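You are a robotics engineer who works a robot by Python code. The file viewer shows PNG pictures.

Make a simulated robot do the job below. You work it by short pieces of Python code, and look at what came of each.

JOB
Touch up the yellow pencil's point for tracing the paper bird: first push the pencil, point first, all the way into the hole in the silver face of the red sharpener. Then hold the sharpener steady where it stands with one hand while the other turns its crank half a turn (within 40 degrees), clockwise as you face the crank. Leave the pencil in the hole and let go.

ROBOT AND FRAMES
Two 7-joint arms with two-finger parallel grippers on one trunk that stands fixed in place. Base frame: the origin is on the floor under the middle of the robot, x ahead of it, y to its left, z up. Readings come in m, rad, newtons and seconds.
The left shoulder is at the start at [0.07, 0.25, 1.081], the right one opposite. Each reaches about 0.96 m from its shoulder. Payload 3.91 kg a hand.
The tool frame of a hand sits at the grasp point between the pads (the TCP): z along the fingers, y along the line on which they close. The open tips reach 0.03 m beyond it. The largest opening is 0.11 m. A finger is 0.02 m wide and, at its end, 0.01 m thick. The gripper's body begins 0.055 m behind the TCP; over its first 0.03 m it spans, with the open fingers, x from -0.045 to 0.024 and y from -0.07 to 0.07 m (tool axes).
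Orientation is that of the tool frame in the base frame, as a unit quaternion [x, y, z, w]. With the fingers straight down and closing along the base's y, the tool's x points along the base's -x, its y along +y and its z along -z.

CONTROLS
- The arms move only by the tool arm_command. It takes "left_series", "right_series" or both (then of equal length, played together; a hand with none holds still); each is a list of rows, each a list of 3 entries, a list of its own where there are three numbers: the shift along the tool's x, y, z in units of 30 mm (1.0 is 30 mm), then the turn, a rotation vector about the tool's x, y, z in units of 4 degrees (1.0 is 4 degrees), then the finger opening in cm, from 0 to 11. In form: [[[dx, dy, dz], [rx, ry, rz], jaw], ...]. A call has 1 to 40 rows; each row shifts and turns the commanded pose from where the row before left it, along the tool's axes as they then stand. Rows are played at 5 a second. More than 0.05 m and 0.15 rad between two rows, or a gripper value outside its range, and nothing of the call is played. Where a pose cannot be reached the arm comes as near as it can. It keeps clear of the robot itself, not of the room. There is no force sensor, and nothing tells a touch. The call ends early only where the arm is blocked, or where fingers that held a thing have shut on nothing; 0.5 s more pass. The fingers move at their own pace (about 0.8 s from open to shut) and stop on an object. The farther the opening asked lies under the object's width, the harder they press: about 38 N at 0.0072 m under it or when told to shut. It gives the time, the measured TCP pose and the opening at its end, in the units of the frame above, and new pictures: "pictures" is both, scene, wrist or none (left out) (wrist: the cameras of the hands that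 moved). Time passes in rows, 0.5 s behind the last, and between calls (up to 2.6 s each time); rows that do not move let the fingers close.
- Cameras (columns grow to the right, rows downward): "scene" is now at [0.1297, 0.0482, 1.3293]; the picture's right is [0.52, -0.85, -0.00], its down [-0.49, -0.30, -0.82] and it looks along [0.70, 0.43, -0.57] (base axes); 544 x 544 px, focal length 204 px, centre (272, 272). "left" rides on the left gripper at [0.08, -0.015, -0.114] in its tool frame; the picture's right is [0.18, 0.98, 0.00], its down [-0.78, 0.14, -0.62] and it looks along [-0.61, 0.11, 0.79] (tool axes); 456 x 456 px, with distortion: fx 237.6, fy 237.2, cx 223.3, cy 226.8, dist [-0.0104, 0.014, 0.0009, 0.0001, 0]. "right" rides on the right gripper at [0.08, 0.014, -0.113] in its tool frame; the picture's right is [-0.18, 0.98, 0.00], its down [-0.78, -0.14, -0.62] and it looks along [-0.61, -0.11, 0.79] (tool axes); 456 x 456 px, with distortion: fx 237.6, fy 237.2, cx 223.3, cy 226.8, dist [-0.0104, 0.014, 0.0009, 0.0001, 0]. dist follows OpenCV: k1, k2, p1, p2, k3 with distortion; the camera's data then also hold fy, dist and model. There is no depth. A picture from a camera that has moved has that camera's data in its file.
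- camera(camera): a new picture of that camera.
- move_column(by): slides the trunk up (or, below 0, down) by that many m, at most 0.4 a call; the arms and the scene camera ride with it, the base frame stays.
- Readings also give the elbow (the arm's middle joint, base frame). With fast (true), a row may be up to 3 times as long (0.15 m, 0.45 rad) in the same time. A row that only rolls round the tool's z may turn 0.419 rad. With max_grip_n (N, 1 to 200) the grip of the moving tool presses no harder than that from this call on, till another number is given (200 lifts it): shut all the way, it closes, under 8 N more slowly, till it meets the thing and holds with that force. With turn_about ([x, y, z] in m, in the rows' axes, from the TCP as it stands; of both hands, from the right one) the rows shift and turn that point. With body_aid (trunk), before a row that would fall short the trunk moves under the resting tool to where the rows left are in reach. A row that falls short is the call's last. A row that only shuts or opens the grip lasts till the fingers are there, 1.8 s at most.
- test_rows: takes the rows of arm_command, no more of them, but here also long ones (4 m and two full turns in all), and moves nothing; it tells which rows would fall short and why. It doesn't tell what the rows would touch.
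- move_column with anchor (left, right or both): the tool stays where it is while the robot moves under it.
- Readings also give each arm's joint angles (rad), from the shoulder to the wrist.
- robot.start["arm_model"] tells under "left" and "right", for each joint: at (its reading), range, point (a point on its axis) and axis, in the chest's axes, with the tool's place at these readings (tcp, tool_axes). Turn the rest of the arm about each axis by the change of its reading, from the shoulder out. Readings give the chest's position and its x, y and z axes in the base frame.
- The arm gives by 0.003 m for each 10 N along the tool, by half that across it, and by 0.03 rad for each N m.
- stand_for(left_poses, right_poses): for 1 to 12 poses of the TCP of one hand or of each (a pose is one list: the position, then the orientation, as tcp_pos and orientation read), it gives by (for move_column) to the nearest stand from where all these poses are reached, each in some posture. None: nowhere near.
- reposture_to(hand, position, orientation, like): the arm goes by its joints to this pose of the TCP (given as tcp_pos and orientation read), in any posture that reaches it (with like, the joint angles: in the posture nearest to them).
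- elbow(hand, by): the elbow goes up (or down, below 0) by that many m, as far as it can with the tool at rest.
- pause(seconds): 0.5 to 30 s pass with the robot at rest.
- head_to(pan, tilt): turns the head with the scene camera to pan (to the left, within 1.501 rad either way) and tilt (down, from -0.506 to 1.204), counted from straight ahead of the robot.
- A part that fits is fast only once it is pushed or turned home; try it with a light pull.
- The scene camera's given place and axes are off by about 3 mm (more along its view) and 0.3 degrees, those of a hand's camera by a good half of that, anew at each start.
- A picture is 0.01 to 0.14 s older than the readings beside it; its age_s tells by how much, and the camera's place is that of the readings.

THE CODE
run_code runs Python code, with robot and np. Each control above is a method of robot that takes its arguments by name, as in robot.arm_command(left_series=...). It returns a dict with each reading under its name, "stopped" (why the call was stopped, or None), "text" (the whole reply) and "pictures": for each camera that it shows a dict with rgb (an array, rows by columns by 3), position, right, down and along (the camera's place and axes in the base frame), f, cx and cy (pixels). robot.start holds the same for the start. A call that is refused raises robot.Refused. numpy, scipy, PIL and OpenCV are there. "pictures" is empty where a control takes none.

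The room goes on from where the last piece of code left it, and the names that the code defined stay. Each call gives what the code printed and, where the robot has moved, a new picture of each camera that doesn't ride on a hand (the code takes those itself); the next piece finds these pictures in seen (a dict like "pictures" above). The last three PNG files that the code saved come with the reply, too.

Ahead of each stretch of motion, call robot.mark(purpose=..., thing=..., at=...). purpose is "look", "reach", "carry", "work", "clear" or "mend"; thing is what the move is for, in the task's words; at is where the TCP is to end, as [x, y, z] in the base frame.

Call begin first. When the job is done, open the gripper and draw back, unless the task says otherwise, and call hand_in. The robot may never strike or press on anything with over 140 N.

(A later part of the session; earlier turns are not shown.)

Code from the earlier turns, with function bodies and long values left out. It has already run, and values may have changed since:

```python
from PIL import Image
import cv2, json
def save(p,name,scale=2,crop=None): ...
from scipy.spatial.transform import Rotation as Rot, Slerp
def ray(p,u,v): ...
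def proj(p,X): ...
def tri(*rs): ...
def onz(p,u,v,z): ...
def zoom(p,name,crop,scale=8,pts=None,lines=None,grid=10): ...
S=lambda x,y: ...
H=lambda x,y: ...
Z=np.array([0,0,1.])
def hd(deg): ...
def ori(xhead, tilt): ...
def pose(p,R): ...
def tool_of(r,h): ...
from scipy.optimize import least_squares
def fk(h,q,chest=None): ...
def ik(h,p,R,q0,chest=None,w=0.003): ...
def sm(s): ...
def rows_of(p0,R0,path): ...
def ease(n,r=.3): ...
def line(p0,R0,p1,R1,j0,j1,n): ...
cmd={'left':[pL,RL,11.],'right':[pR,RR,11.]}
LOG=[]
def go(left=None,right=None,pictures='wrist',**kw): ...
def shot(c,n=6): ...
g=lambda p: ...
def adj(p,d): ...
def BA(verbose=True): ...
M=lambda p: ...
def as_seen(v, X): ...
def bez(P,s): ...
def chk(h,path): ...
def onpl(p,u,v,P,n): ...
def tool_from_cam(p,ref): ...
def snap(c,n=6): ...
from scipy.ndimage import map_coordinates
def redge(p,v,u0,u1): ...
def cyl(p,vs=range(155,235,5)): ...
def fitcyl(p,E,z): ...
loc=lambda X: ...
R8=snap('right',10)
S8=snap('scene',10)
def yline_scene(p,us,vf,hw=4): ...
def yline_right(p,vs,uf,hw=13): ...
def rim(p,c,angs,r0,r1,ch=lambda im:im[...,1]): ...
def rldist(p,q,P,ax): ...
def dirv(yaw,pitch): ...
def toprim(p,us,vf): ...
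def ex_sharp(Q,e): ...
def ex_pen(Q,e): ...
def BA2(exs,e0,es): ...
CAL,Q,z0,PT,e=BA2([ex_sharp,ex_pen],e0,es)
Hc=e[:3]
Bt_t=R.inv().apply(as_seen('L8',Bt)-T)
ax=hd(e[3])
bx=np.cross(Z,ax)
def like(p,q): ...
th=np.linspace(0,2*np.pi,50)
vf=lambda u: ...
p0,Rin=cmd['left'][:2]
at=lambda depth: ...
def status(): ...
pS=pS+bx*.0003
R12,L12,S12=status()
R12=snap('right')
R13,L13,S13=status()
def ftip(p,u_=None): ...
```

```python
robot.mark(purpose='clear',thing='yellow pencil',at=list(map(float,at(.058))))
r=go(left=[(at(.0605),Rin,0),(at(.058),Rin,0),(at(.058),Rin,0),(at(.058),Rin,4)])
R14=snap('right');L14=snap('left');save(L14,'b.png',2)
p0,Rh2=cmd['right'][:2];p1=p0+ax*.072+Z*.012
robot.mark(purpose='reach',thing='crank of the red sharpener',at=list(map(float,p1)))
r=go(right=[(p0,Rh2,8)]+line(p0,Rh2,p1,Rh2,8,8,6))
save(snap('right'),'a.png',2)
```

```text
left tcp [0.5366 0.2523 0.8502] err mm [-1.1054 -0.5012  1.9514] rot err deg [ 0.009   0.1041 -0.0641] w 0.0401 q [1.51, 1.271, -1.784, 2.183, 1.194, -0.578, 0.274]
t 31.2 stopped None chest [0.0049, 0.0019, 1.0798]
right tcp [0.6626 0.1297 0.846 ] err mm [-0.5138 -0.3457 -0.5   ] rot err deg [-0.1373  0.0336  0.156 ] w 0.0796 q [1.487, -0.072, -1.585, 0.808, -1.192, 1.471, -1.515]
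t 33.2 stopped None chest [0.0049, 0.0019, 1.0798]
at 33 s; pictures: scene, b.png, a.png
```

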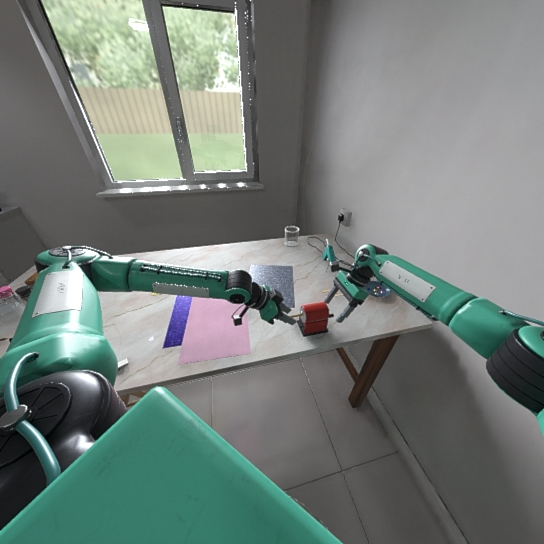

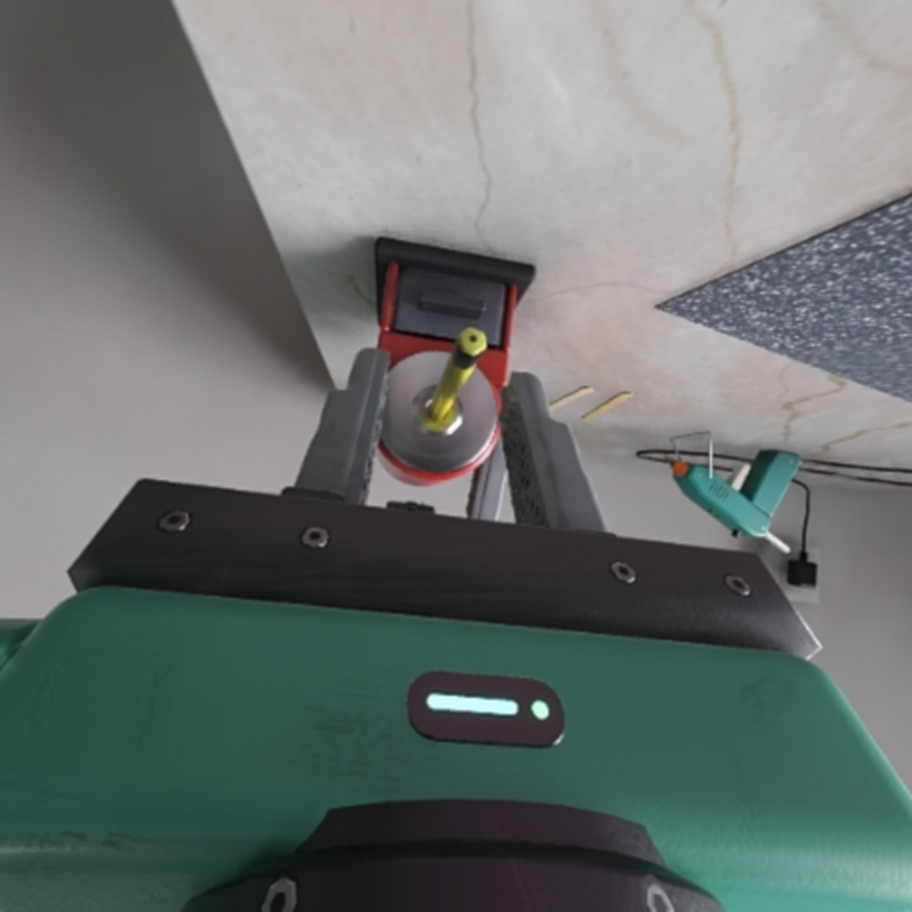

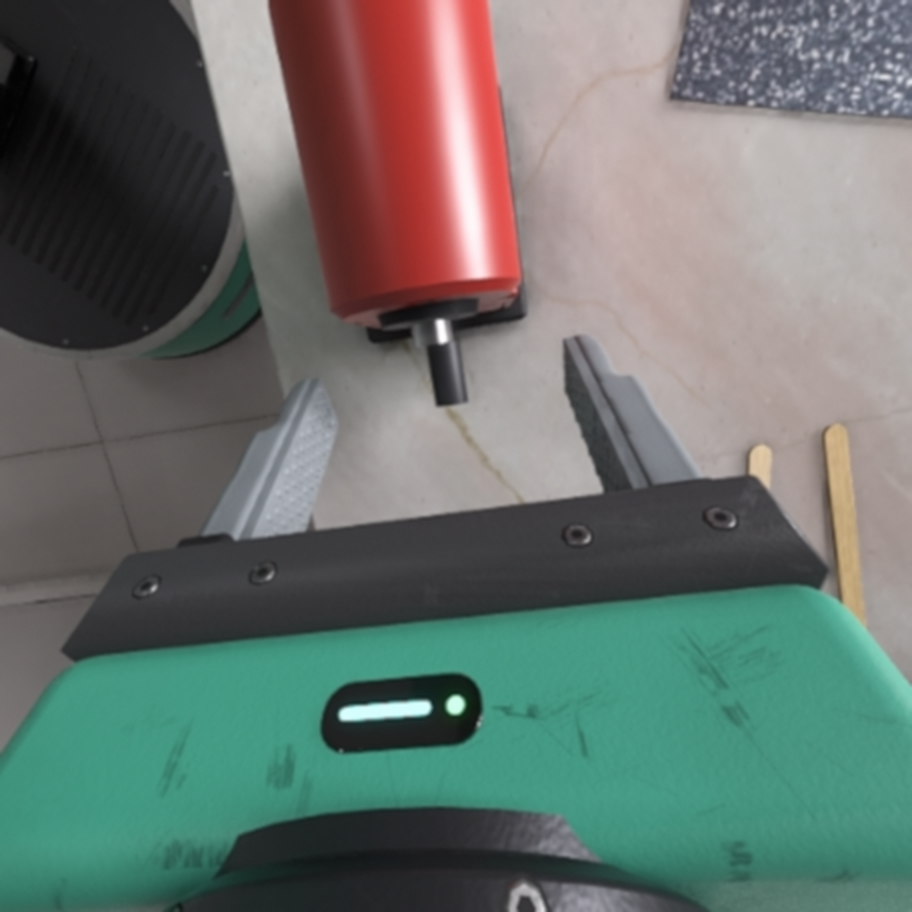

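```python
R15=snap('right',10);L15=snap('left',10);S15=snap('scene',10)
pr=adj(R15,CAL['right']);pl=adj(L15,CAL['left']);ps_=like(S15,Q['S8'])
print(cv2.phaseCorrelate(g(S8)[340:420,200:400],g(S15)[340:420,200:400]))
def bright(p,gam=.6):
    o=dict(p);o['rgb']=(255*(p['rgb']/255.)**gam).astype(np.uint8);return o
zoom(bright(pr),'a.png',(160,125,275,215),9,lines=[[Hc+ax*.06,Hc+ax*.13]])
zoom(pl,'b.png',(175,110,345,250),6,pts=[PT['bA'],PT['bB'],PT['gr1'],Hc],lines=[Hc+e[4]*(np.outer(np.cos(th),Z)+np.outer(np.sin(th),bx))])
zoom(ps_,'c.png',(265,290,350,340),13,lines=[[Hc-ax*.08,Hc+ax*.12]])
print(proj(pr,PT['gr1']))
lc=lambda X:np.array([(X-Hc)@ax,(X-Hc)@bx,X[2]-Hc[2]])
X,err=tri(ray(pr,225.8,201.7),ray(ps_,333.4,314.8));print(lc(X),err)
X,err=tri(ray(pr,225.8,201.7),ray(Q['R0'],306.8,131.6));print(lc(X),err)
X,err=tri(ray(Q['S0'],333,314.8),ray(Q['R0'],306.8,131.6));print(lc(X),err)
```

```text
((0.051426688850625624, -0.06216475385340203), 0.9815393688678742)
[[333.6264  47.5393]]
[ 0.118   0.     -0.0351] [0.0011, 0.0011]
[ 0.116   0.     -0.0389] [0.0016, 0.0016]
[ 0.1137 -0.0043 -0.0287] [0.0005, 0.0005]
at 33 s; pictures: a.png, b.png, c.png
```

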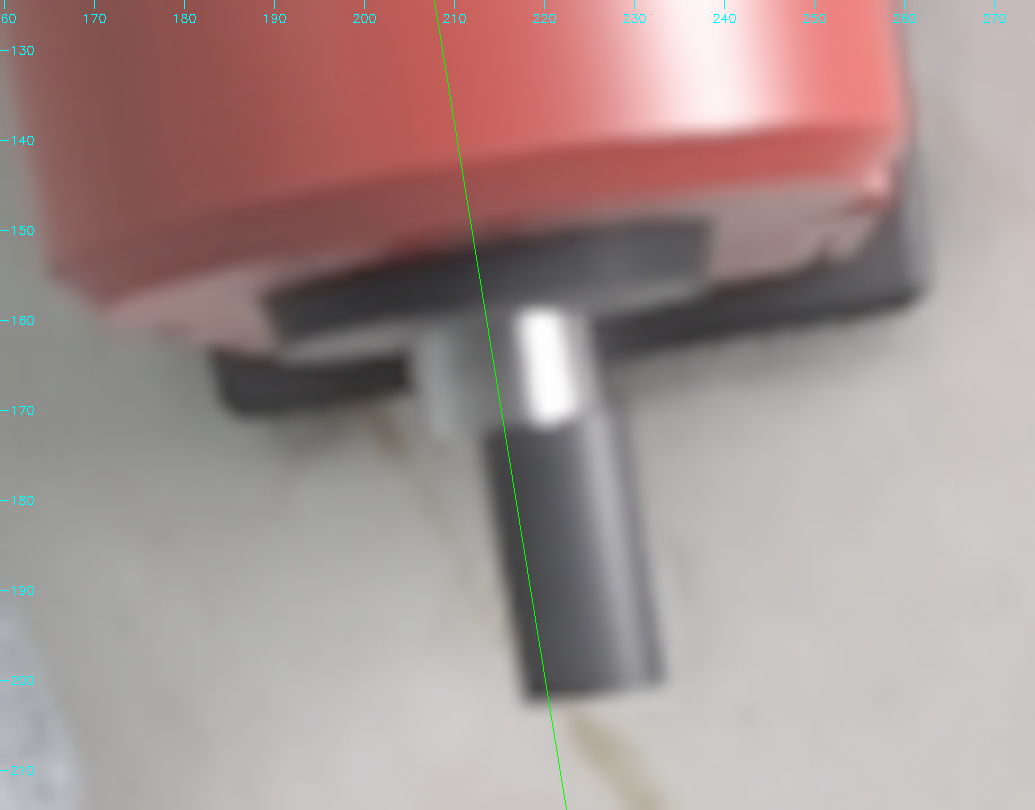

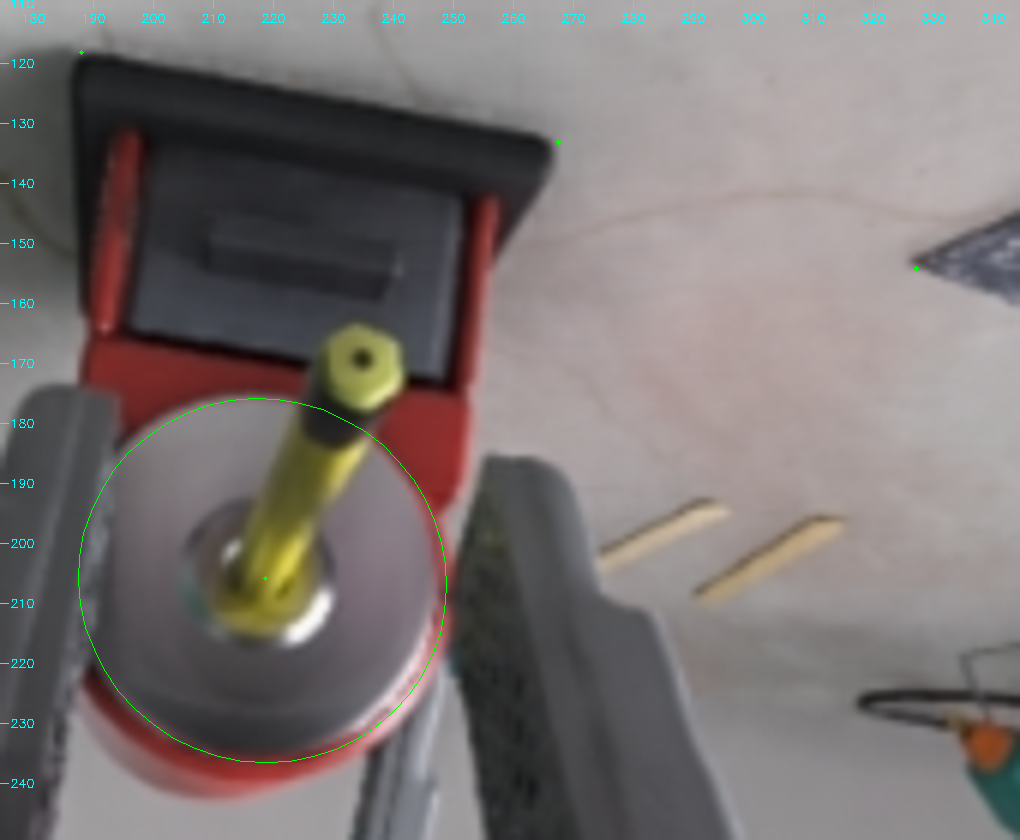

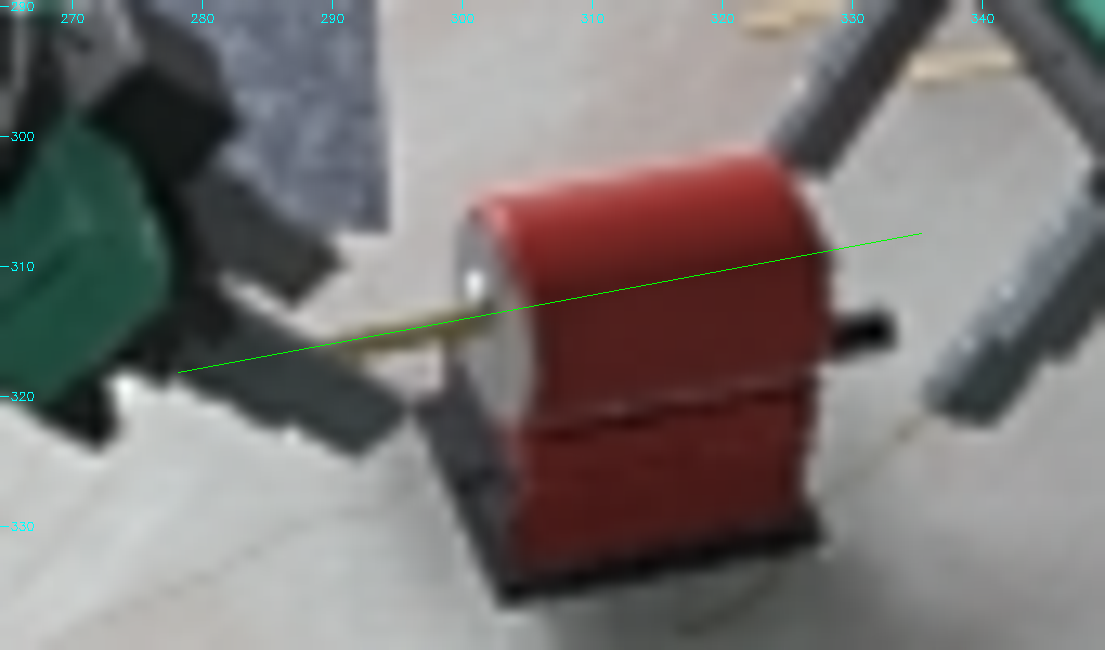

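```python
p0,R0_=cmd['left'][:2];T,_=tool_of(LOG[-1],'left');print(lc(T),lc(p0))
Rl=Rot.from_rotvec(bx*np.radians(5.5))*R0_;print('finger dir',Rl.apply([0,0,1])@ax,Rl.apply([0,0,1])[2])
p1=p0+ax*(.025-lc(p0)[0])+Z*(.002-lc(p0)[2])
for nm,t in(('body low',[.024,0,-.055]),('body up',[-.045,0,-.055]),('cam',[.08,-.015,-.114])): print(nm,lc(p1+Rl.apply(t)))
path=line(p0,R0_,p1,Rl,8.5,8.5,8)
path=[(p0,R0_,8.5)]+path+[(p1,Rl,8.5),(p1,Rl,0)]
assert Rl.apply([0,0,1])[2]<-.74
robot.mark(purpose='reach',thing='red sharpener',at=list(map(float,p1)))
r=go(left=path[1:],max_grip_n=25)
save(snap('right'),'a.png',2);save(snap('left'),'b.png',2);zoom(snap('scene'),'c.png',(240,240,380,345),7)
```

```text
[-0.058   0.0007  0.0191] [-0.0565 -0.0006  0.0172]
finger dir 0.6433929400931074 -0.7655352860913835
body low [-0.0288 -0.0007  0.0287]
body up [ 0.0241 -0.0005  0.0731]
cam [-0.1096 -0.0158  0.0378]
left tcp [0.5946 0.1977 0.8349] err mm [-0.8856  2.3647  1.8869] rot err deg [ 0.115  -0.0221 -0.2032] w 0.0578 q [1.517, 1.014, -1.778, 2.014, 1.192, -0.682, 0.363]
t 36.4 stopped None chest [0.0044, 0.0018, 1.0824]
at 36 s; pictures: scene, a.png, b.png, c.png
```

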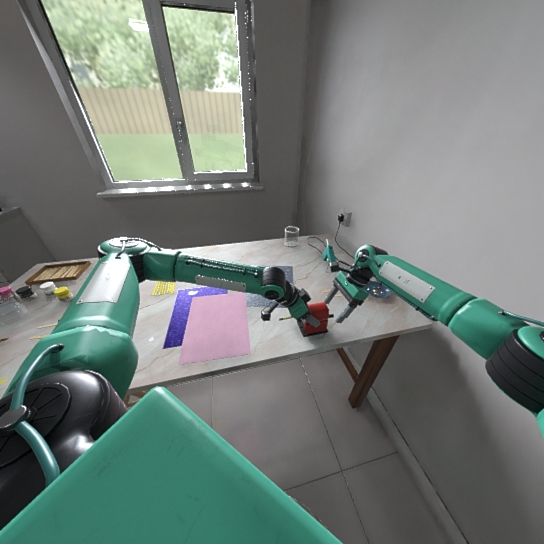

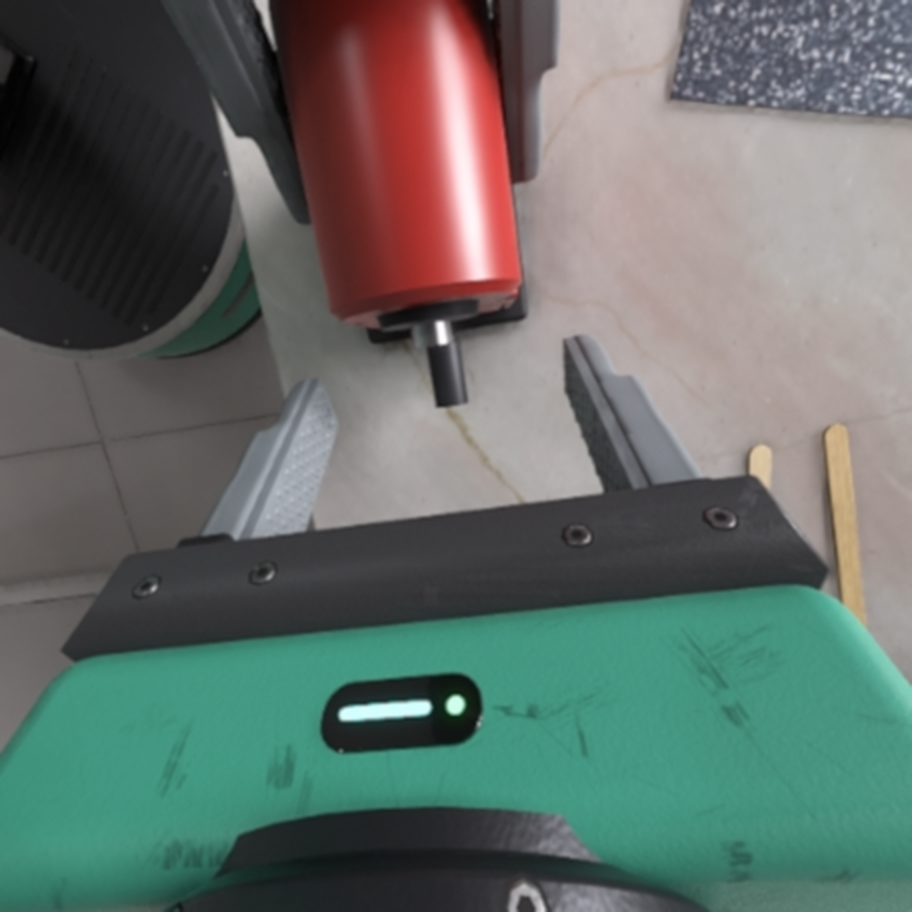

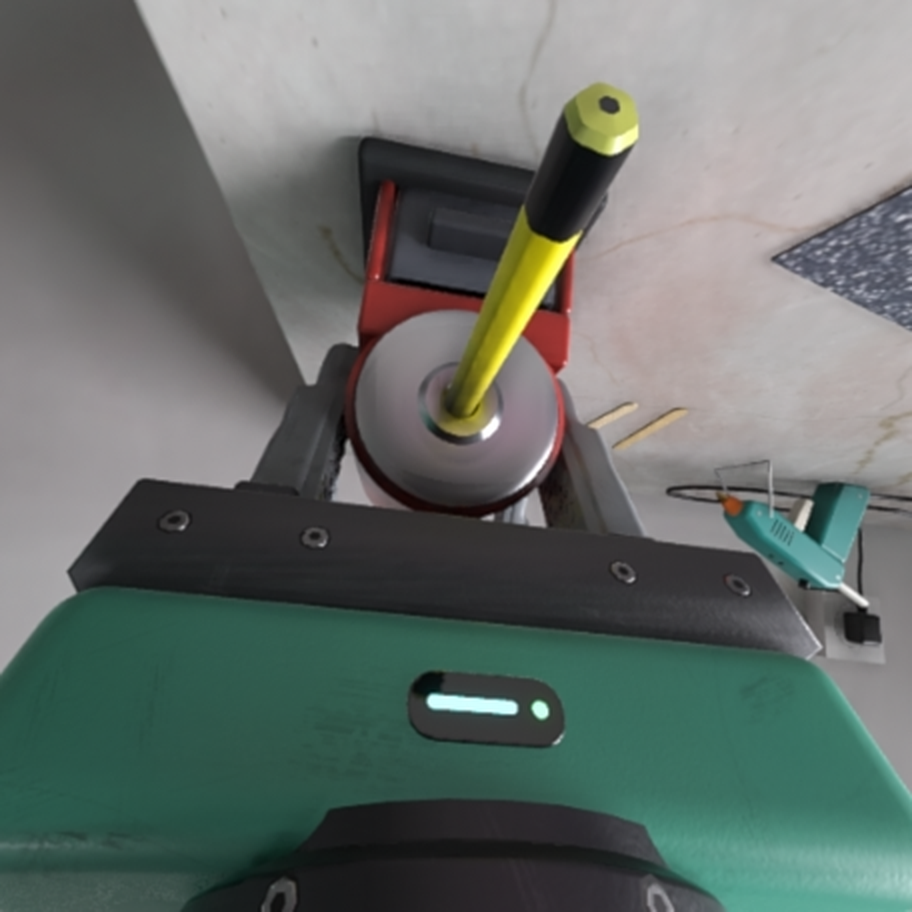

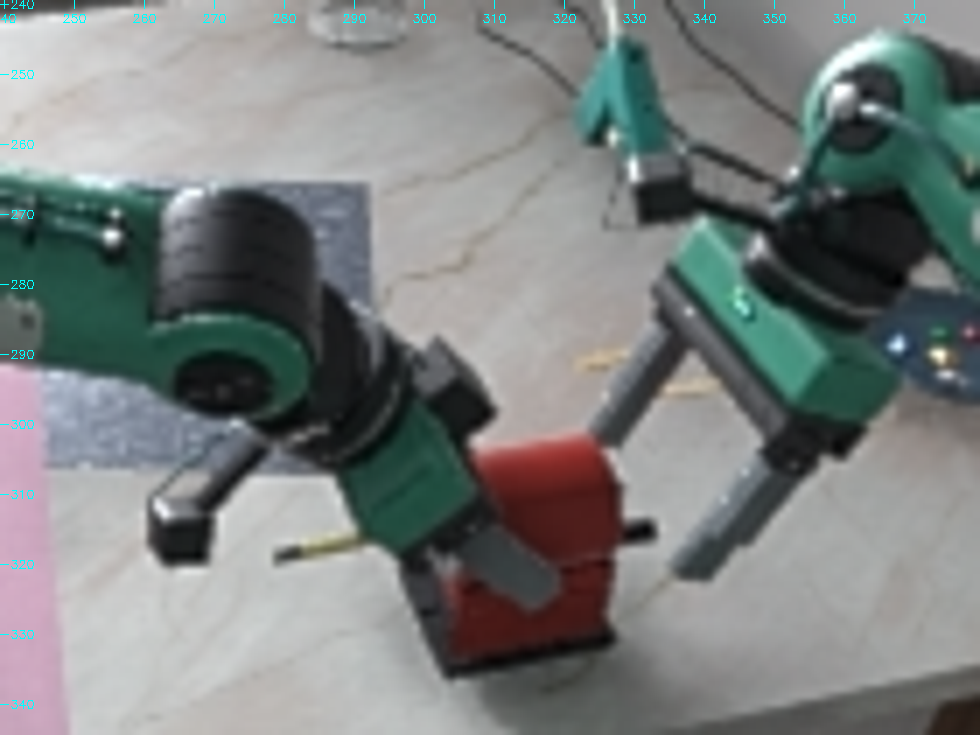

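```python
L16=snap('left',10);R16=snap('right',10);S16=snap('scene',10)
X,err=tri(ray(adj(L15,CAL['left']),234.8,169.3),ray(adj(L16,CAL['left']),304,52));print('butt',lc(X),err)
X,err=tri(ray(adj(S16,CAL['scene']),278.3,318.8),ray(adj(L16,CAL['left']),304,52));print('butt',lc(X),err)
p0,R0_=cmd['right'][:2]
offs=[x['tool'][0]-p0 for x in(R15,R16)]+[tool_of(LOG[-1],'right')[0]-p0,tool_of(LOG[-2],'right')[0]-p0];print(np.array(offs)*1e3)
offR=np.array([-.0008,0,.0008])
Rk=ori(135.2,18);GK=np.array([0,0,.013])
K0=Hc+ax*.1095+bx*0.0-Z*.0345
p1=K0-Rk.apply(GK)-offR
path=line(p0,R0_,p1,Rk,8,3,6);chk('right',path)
robot.mark(purpose='reach',thing='crank of the red sharpener',at=list(map(float,p1)))
r=go(right=path)
R17=snap('right');zoom(bright(adj(R17,CAL['right'])),'a.png',(130,100,320,270),5,lines=[[Hc+ax*.06,Hc+ax*.1],[K0-ax*.0185,K0+ax*.0075]]);zoom(snap('scene'),'c.png',(280,260,380,345),9)
```

```text
butt [-0.0807 -0.0004 -0.0029] [0.0007, 0.0007]
butt [-0.0798  0.0008 -0.0029] [0.0006, 0.0006]
[[ 0.7825 -0.6093  0.3748]
 [ 0.6379 -0.3903  0.3156]
 [-0.6138 -0.1457 -0.6   ]
 [-0.5138 -0.3457 -0.5   ]]
6 max step 0.009174359163205777 max turn 0.028935721809379766 every row is in reach
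right tcp [0.6584 0.1303 0.8069] err mm [-1.0379 -3.008  -1.1769] rot err deg [-0.0574  0.072  -0.0594] w 0.0377 q [1.468, -0.082, -1.658, 0.857, -1.285, 1.398, -1.463]
t 38.1 stopped None chest [0.0045, 0.0017, 1.0824]
at 38 s; pictures: scene, a.png, c.png
```

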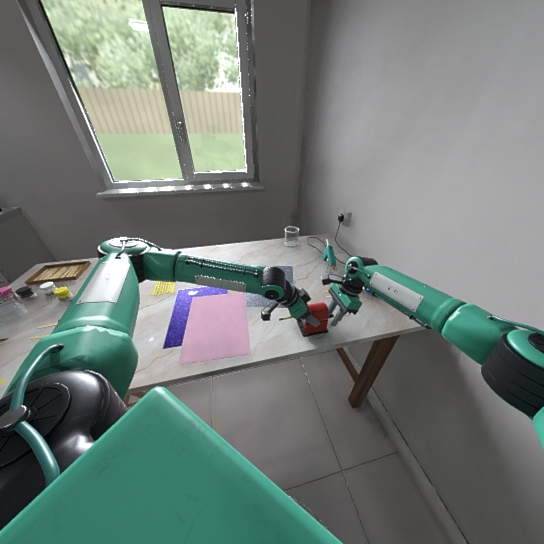

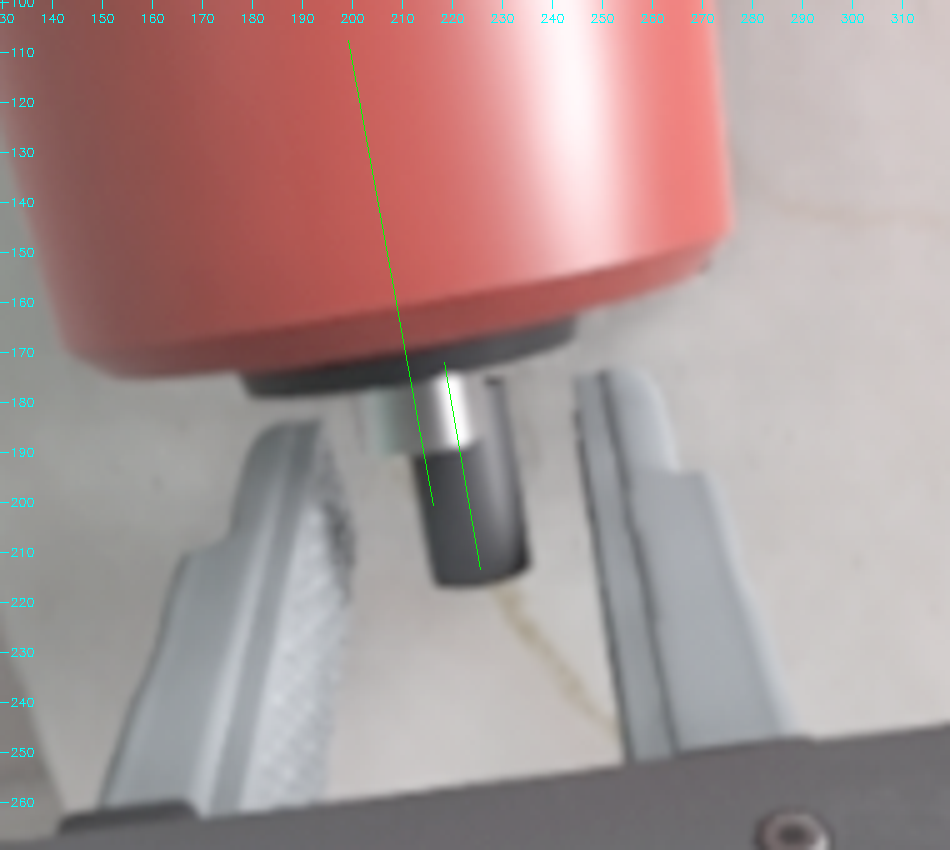

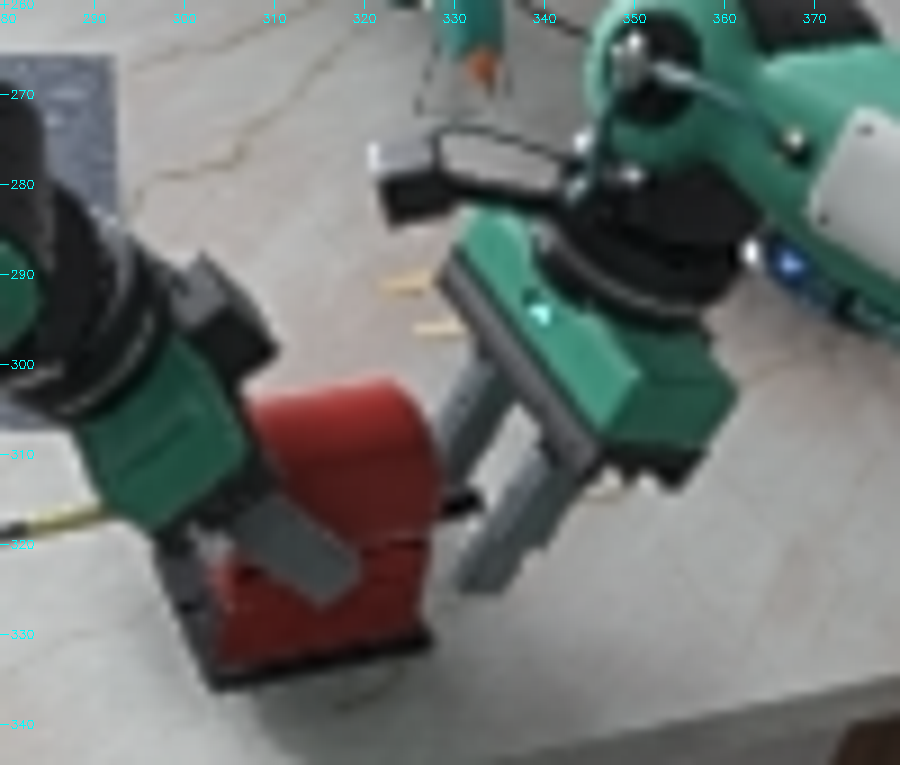

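```python
R17=snap('right',10)
def crop(p,c,r=11,s=20):
    xs=np.linspace(-r,r,2*r*s);X,Y=np.meshgrid(c[0]+xs,c[1]+xs)
    return cv2.remap(p['rgb'],X.astype(np.float32),Y.astype(np.float32),cv2.INTER_CUBIC)
ims=[crop(L12,(232,178.6)),crop(L13,(232,178.6)),crop(L15,(234.8,170.5))]
Image.fromarray(np.concatenate(ims,1)).save('a.png')
def aff(p,q,mask):
    W=np.eye(2,3,dtype=np.float32);W[1,2]=-2
    _,W=cv2.findTransformECC(g(p),g(q),W,cv2.MOTION_AFFINE,(3,200,1e-7),mask,3);return W
m=np.zeros((456,456),np.uint8);cv2.fillPoly(m,[np.array([(184,122),(268,134),(256,160),(186,160)])],255)
print(aff(L12,L15,m),aff(L13,L15,m))
# pencil length from the table views
zp=PT['butt'][2]
for v,bq,tq,cq,kq in(('L2',(233.9,126.6),(208.2,229.3),(209.8,221.7),(229,144.5)),('L1',(230.7,82.8),(211.8,186.4),(212.8,178),(227.2,98.5)),('L0',(271.6,191),(335.8,183.3),(327.7,184.3),(278,190.5))):
    P=[onz(Q[v],*q,zp) for q in(bq,tq,cq,kq)];print(v,[round(np.linalg.norm(x-P[0]),4) for x in P[1:]])
# face and butt in the close left picture
D16=rim(L16,(228,204),list(range(0,200,12))+[205,215,230,245,260,320,335,350],44,55)
p=adj(L16,CAL['left'])
s=least_squares(lambda x:[np.linalg.norm(onpl(p,*q,x,ax)-x)-e[4] for q in D16],Hc,loss='soft_l1',f_scale=.0003);print('face',lc(s.x),np.round(s.fun*1e3,1))
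D15=rim(L15,(218,205.5),list(range(0,130,12))+[235,250,265,330,345],26,34);p=adj(L15,CAL['left'])
s2=least_squares(lambda x:[np.linalg.norm(onpl(p,*q,x,ax)-x)-e[4] for q in D15],Hc,loss='soft_l1',f_scale=.0003);print('face',lc(s2.x),np.round(s2.fun*1e3,1))
for x in (L12,L13,L14,L15): print(lc(x['tool'][0]+x['tool'][1].apply(Bt_t)))
zoom(bright(adj(R17,CAL['right'])),'b.png',(170,150,280,240),9,pts=[R17['tool'][0]+R17['tool'][1].apply(GK)])
```

```text
[[ 1.0053 -0.0073  0.3579]
 [ 0.0045  0.9804 -1.0159]] [[0.9876 0.0165 0.7923]
 [0.005  0.9536 2.2288]]
L2 [np.float64(0.1372), np.float64(0.1194), np.float64(0.0139)]
L1 [np.float64(0.1364), np.float64(0.1193), np.float64(0.0134)]
L0 [np.float64(0.1369), np.float64(0.1199), np.float64(0.0139)]
face [-0.0007  0.0002  0.0003] [-0.3 -0.2  0.1  0.   0.  -0.   0.  -0.   0.   0.   0.  -0.  -0.   0.1
 -0.  -0.1  0.  -0.1 -0.   0.   0.1 -0.   0.1  0.6 -0.1]
face [ 0.0003 -0.0013 -0.0002] [ 0.1 -0.2  0.3  0.1 -0.   0.1 -0.  -2.1 -2.4  0.5  0.3 -0.1 -0.   0.
  0.2 -0.3]
[-0.078  -0.0021  0.0002]
[-0.0746 -0.0002 -0.0005]
[-0.0774 -0.0013  0.0007]
[-0.0769 -0.0014 -0.0001]
at 38 s; pictures: a.png, b.png
```

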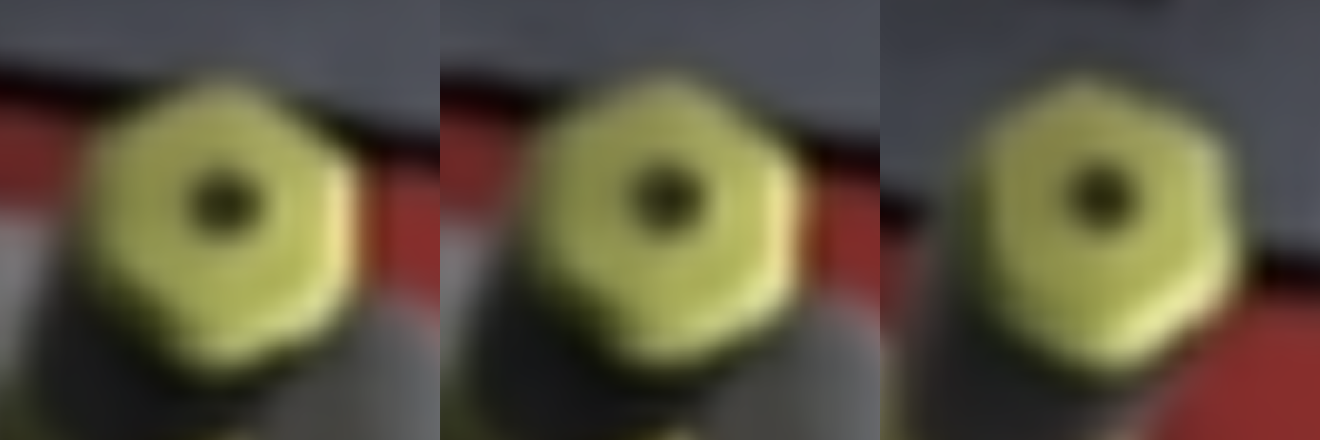

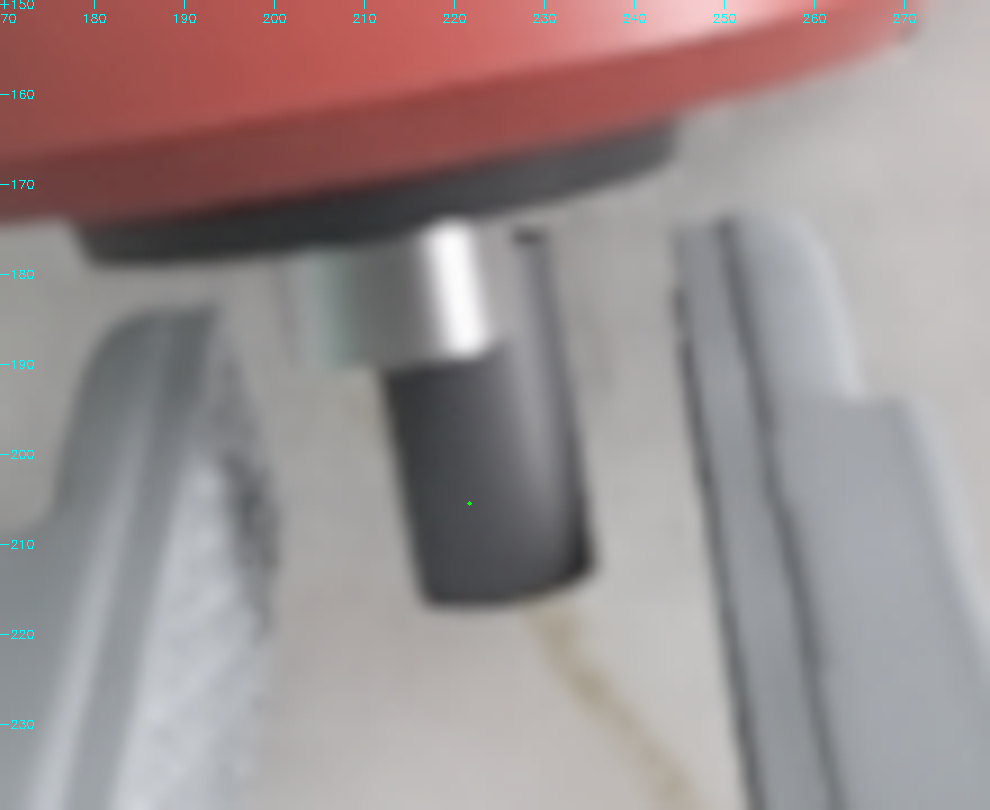

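```python
p0=cmd['right'][0];pk=p0+bx*.0017-ax*.0013+Z*.0005
robot.mark(purpose='reach',thing='crank of the red sharpener',at=list(map(float,pk)))
r=go(right=[(pk,Rk,2.4),(pk,Rk,0)],max_grip_n=13)
print(r['left_width'])
R18=snap('right');zoom(bright(adj(R18,CAL['right'])),'a.png',(160,140,290,260),7,pts=[R18['tool'][0]+R18['tool'][1].apply(GK)])
RC=.0345
arc=[(pk+RC*(Z*(1-np.cos(t))-bx*np.sin(t)),Rk,0) for t in np.pi*ease(18,.2)]
chk('right',arc)
```

```text
right tcp [0.6597 0.1331 0.8094] err mm [-0.015  -2.3301  0.8231] rot err deg [-0.4145  0.0968 -0.0165] w 0.0123 q [1.47, -0.093, -1.658, 0.841, -1.285, 1.405, -1.464]
t 40.0 stopped None chest [0.0047, 0.0017, 1.0824]
0.0578
18 max step 0.00748879241579834 max turn 0.0 every row is in reach
at 40 s; pictures: scene, a.png
```

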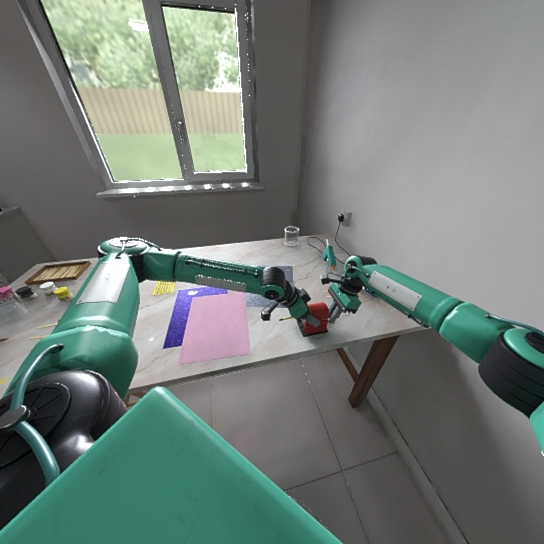

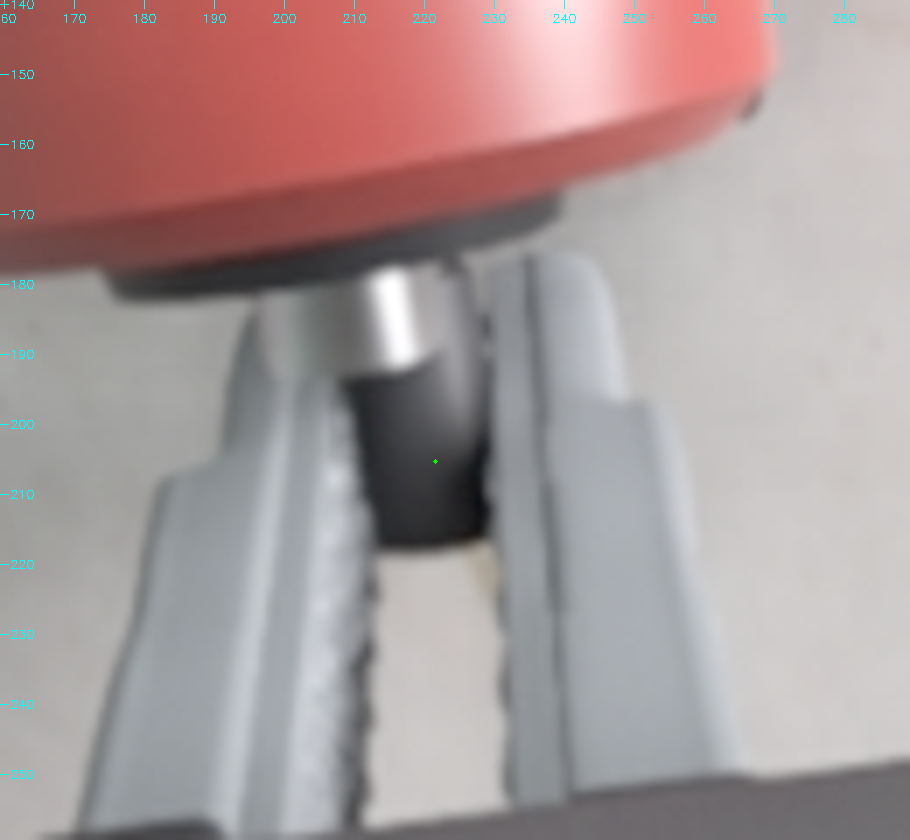

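```python
L18=snap('left');R18=snap('right')
robot.mark(purpose='work',thing='crank of the red sharpener',at=list(map(float,arc[-1][0])))
r=go(right=arc[:9]);print(r['left_width'],lc(tool_of(r,'left')[0]))
R19=snap('right');zoom(bright(adj(R19,CAL['right'])),'a.png',(160,120,350,260),5,pts=[R19['tool'][0]+R19['tool'][1].apply(GK)],lines=[[Hc+ax*.06,Hc+ax*.1]])
L19=snap('left');save(L19,'b.png',2)
```

```text
right tcp [0.6352 0.1099 0.8418] err mm [-0.1864 -1.0684 -1.2769] rot err deg [-0.4309  0.1036 -0.1211] w 0.0121 q [1.518, 0.028, -1.644, 1.072, -1.279, 1.407, -1.349]
t 42.3 stopped None chest [0.0049, 0.0017, 1.0824]
0.0578 [ 0.0219 -0.0003  0.0043]
at 42 s; pictures: scene, a.png, b.png
```

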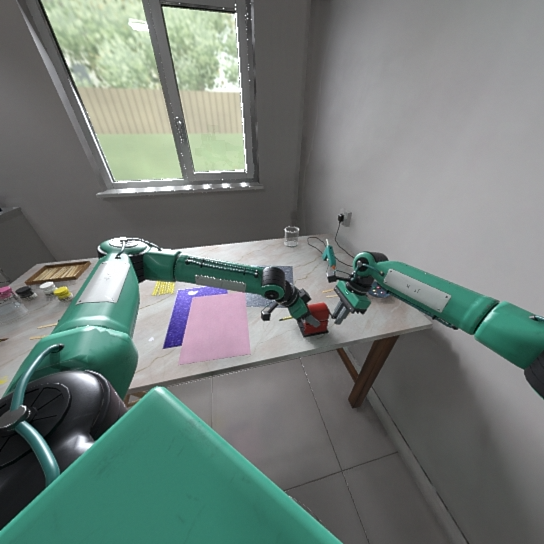

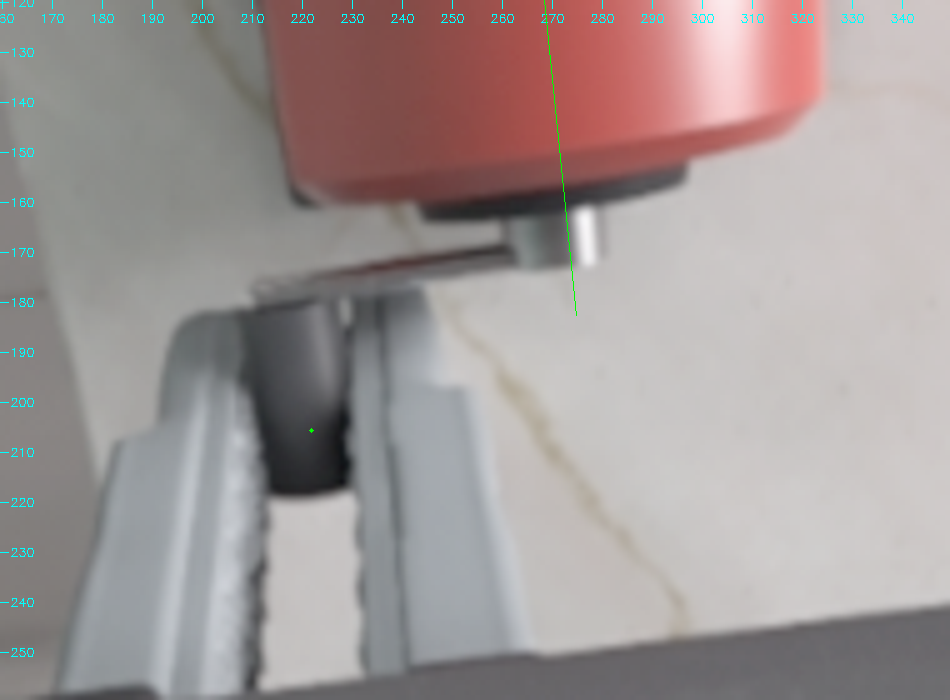

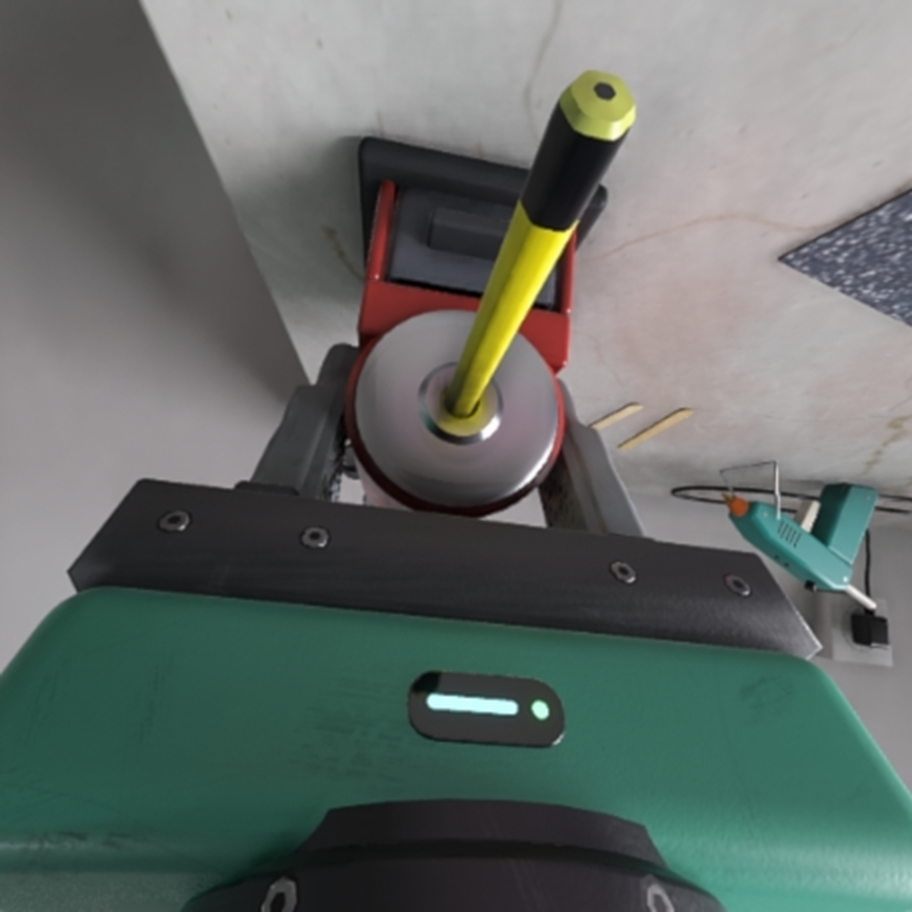

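```python
R19=snap('right');L19=snap('left');p=adj(R19,CAL['right'])
hub=onz(p,270.6,168,Hc[2]);kn=onz(p,217.7,181,Hc[2]);print(lc(hub),lc(kn),(hub-kn)@bx)
ims=[crop(x,(290,80),55,4) for x in(L16,L18,L19)]
Image.fromarray(np.concatenate(ims,1)).save('a.png')
```

```text
[ 0.0912 -0.0014  0.    ] [ 0.0937 -0.033   0.    ] 0.0315937943012958
at 42 s; pictures: a.png
```

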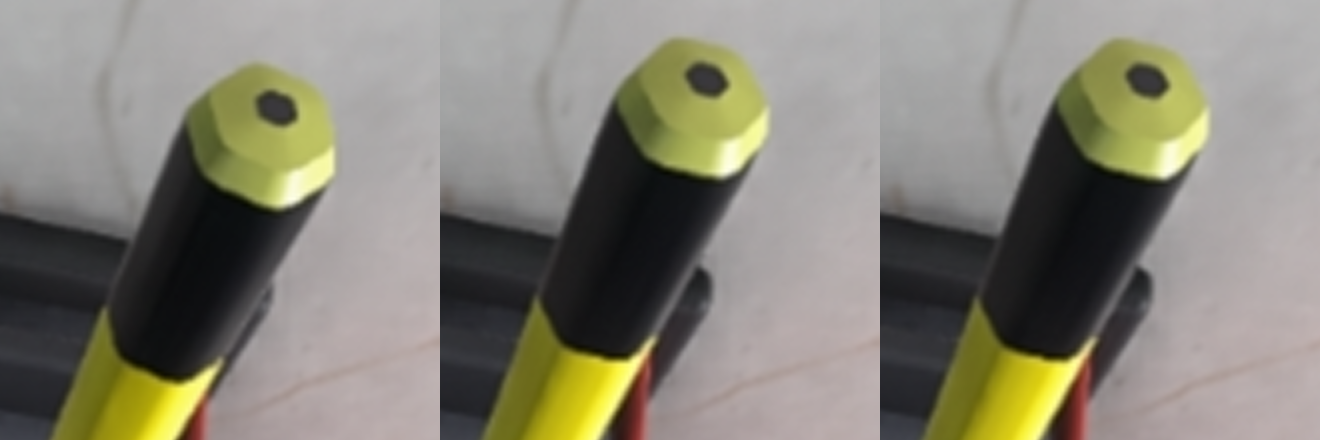

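```python
RC=.032;t0=np.radians(94.5)
arc2=[(pk+RC*(Z*(1-np.cos(t))-bx*np.sin(t)),Rk,0) for t in t0+(np.radians(181)-t0)*ease(9,.25)]
robot.mark(purpose='work',thing='crank of the red sharpener',at=list(map(float,arc2[-1][0])))
r=go(right=arc2);print(r['left_width'],lc(tool_of(r,'left')[0]))
R20=snap('right');zoom(bright(adj(R20,CAL['right'])),'a.png',(150,100,310,260),6,pts=[R20['tool'][0]+R20['tool'][1].apply(GK)],lines=[[Hc+ax*.06,Hc+ax*.1],[Hc+ax*.09+Z*RC,Hc+ax*.118+Z*RC]])
L20=snap('left');save(L20,'b.png',2);zoom(snap('scene'),'c.png',(260,250,380,345),8)
```

```text
right tcp [0.6599 0.1334 0.8754] err mm [-0.2088 -2.4261  2.828 ] rot err deg [-0.3632  0.4234  0.2729] w 0.0121 q [1.553, -0.084, -1.613, 0.867, -1.248, 1.487, -1.431]
t 44.3 stopped None chest [0.0045, 0.0018, 1.0824]
0.0578 [0.0231 0.0038 0.0043]
at 44 s; pictures: scene, a.png, b.png, c.png
```

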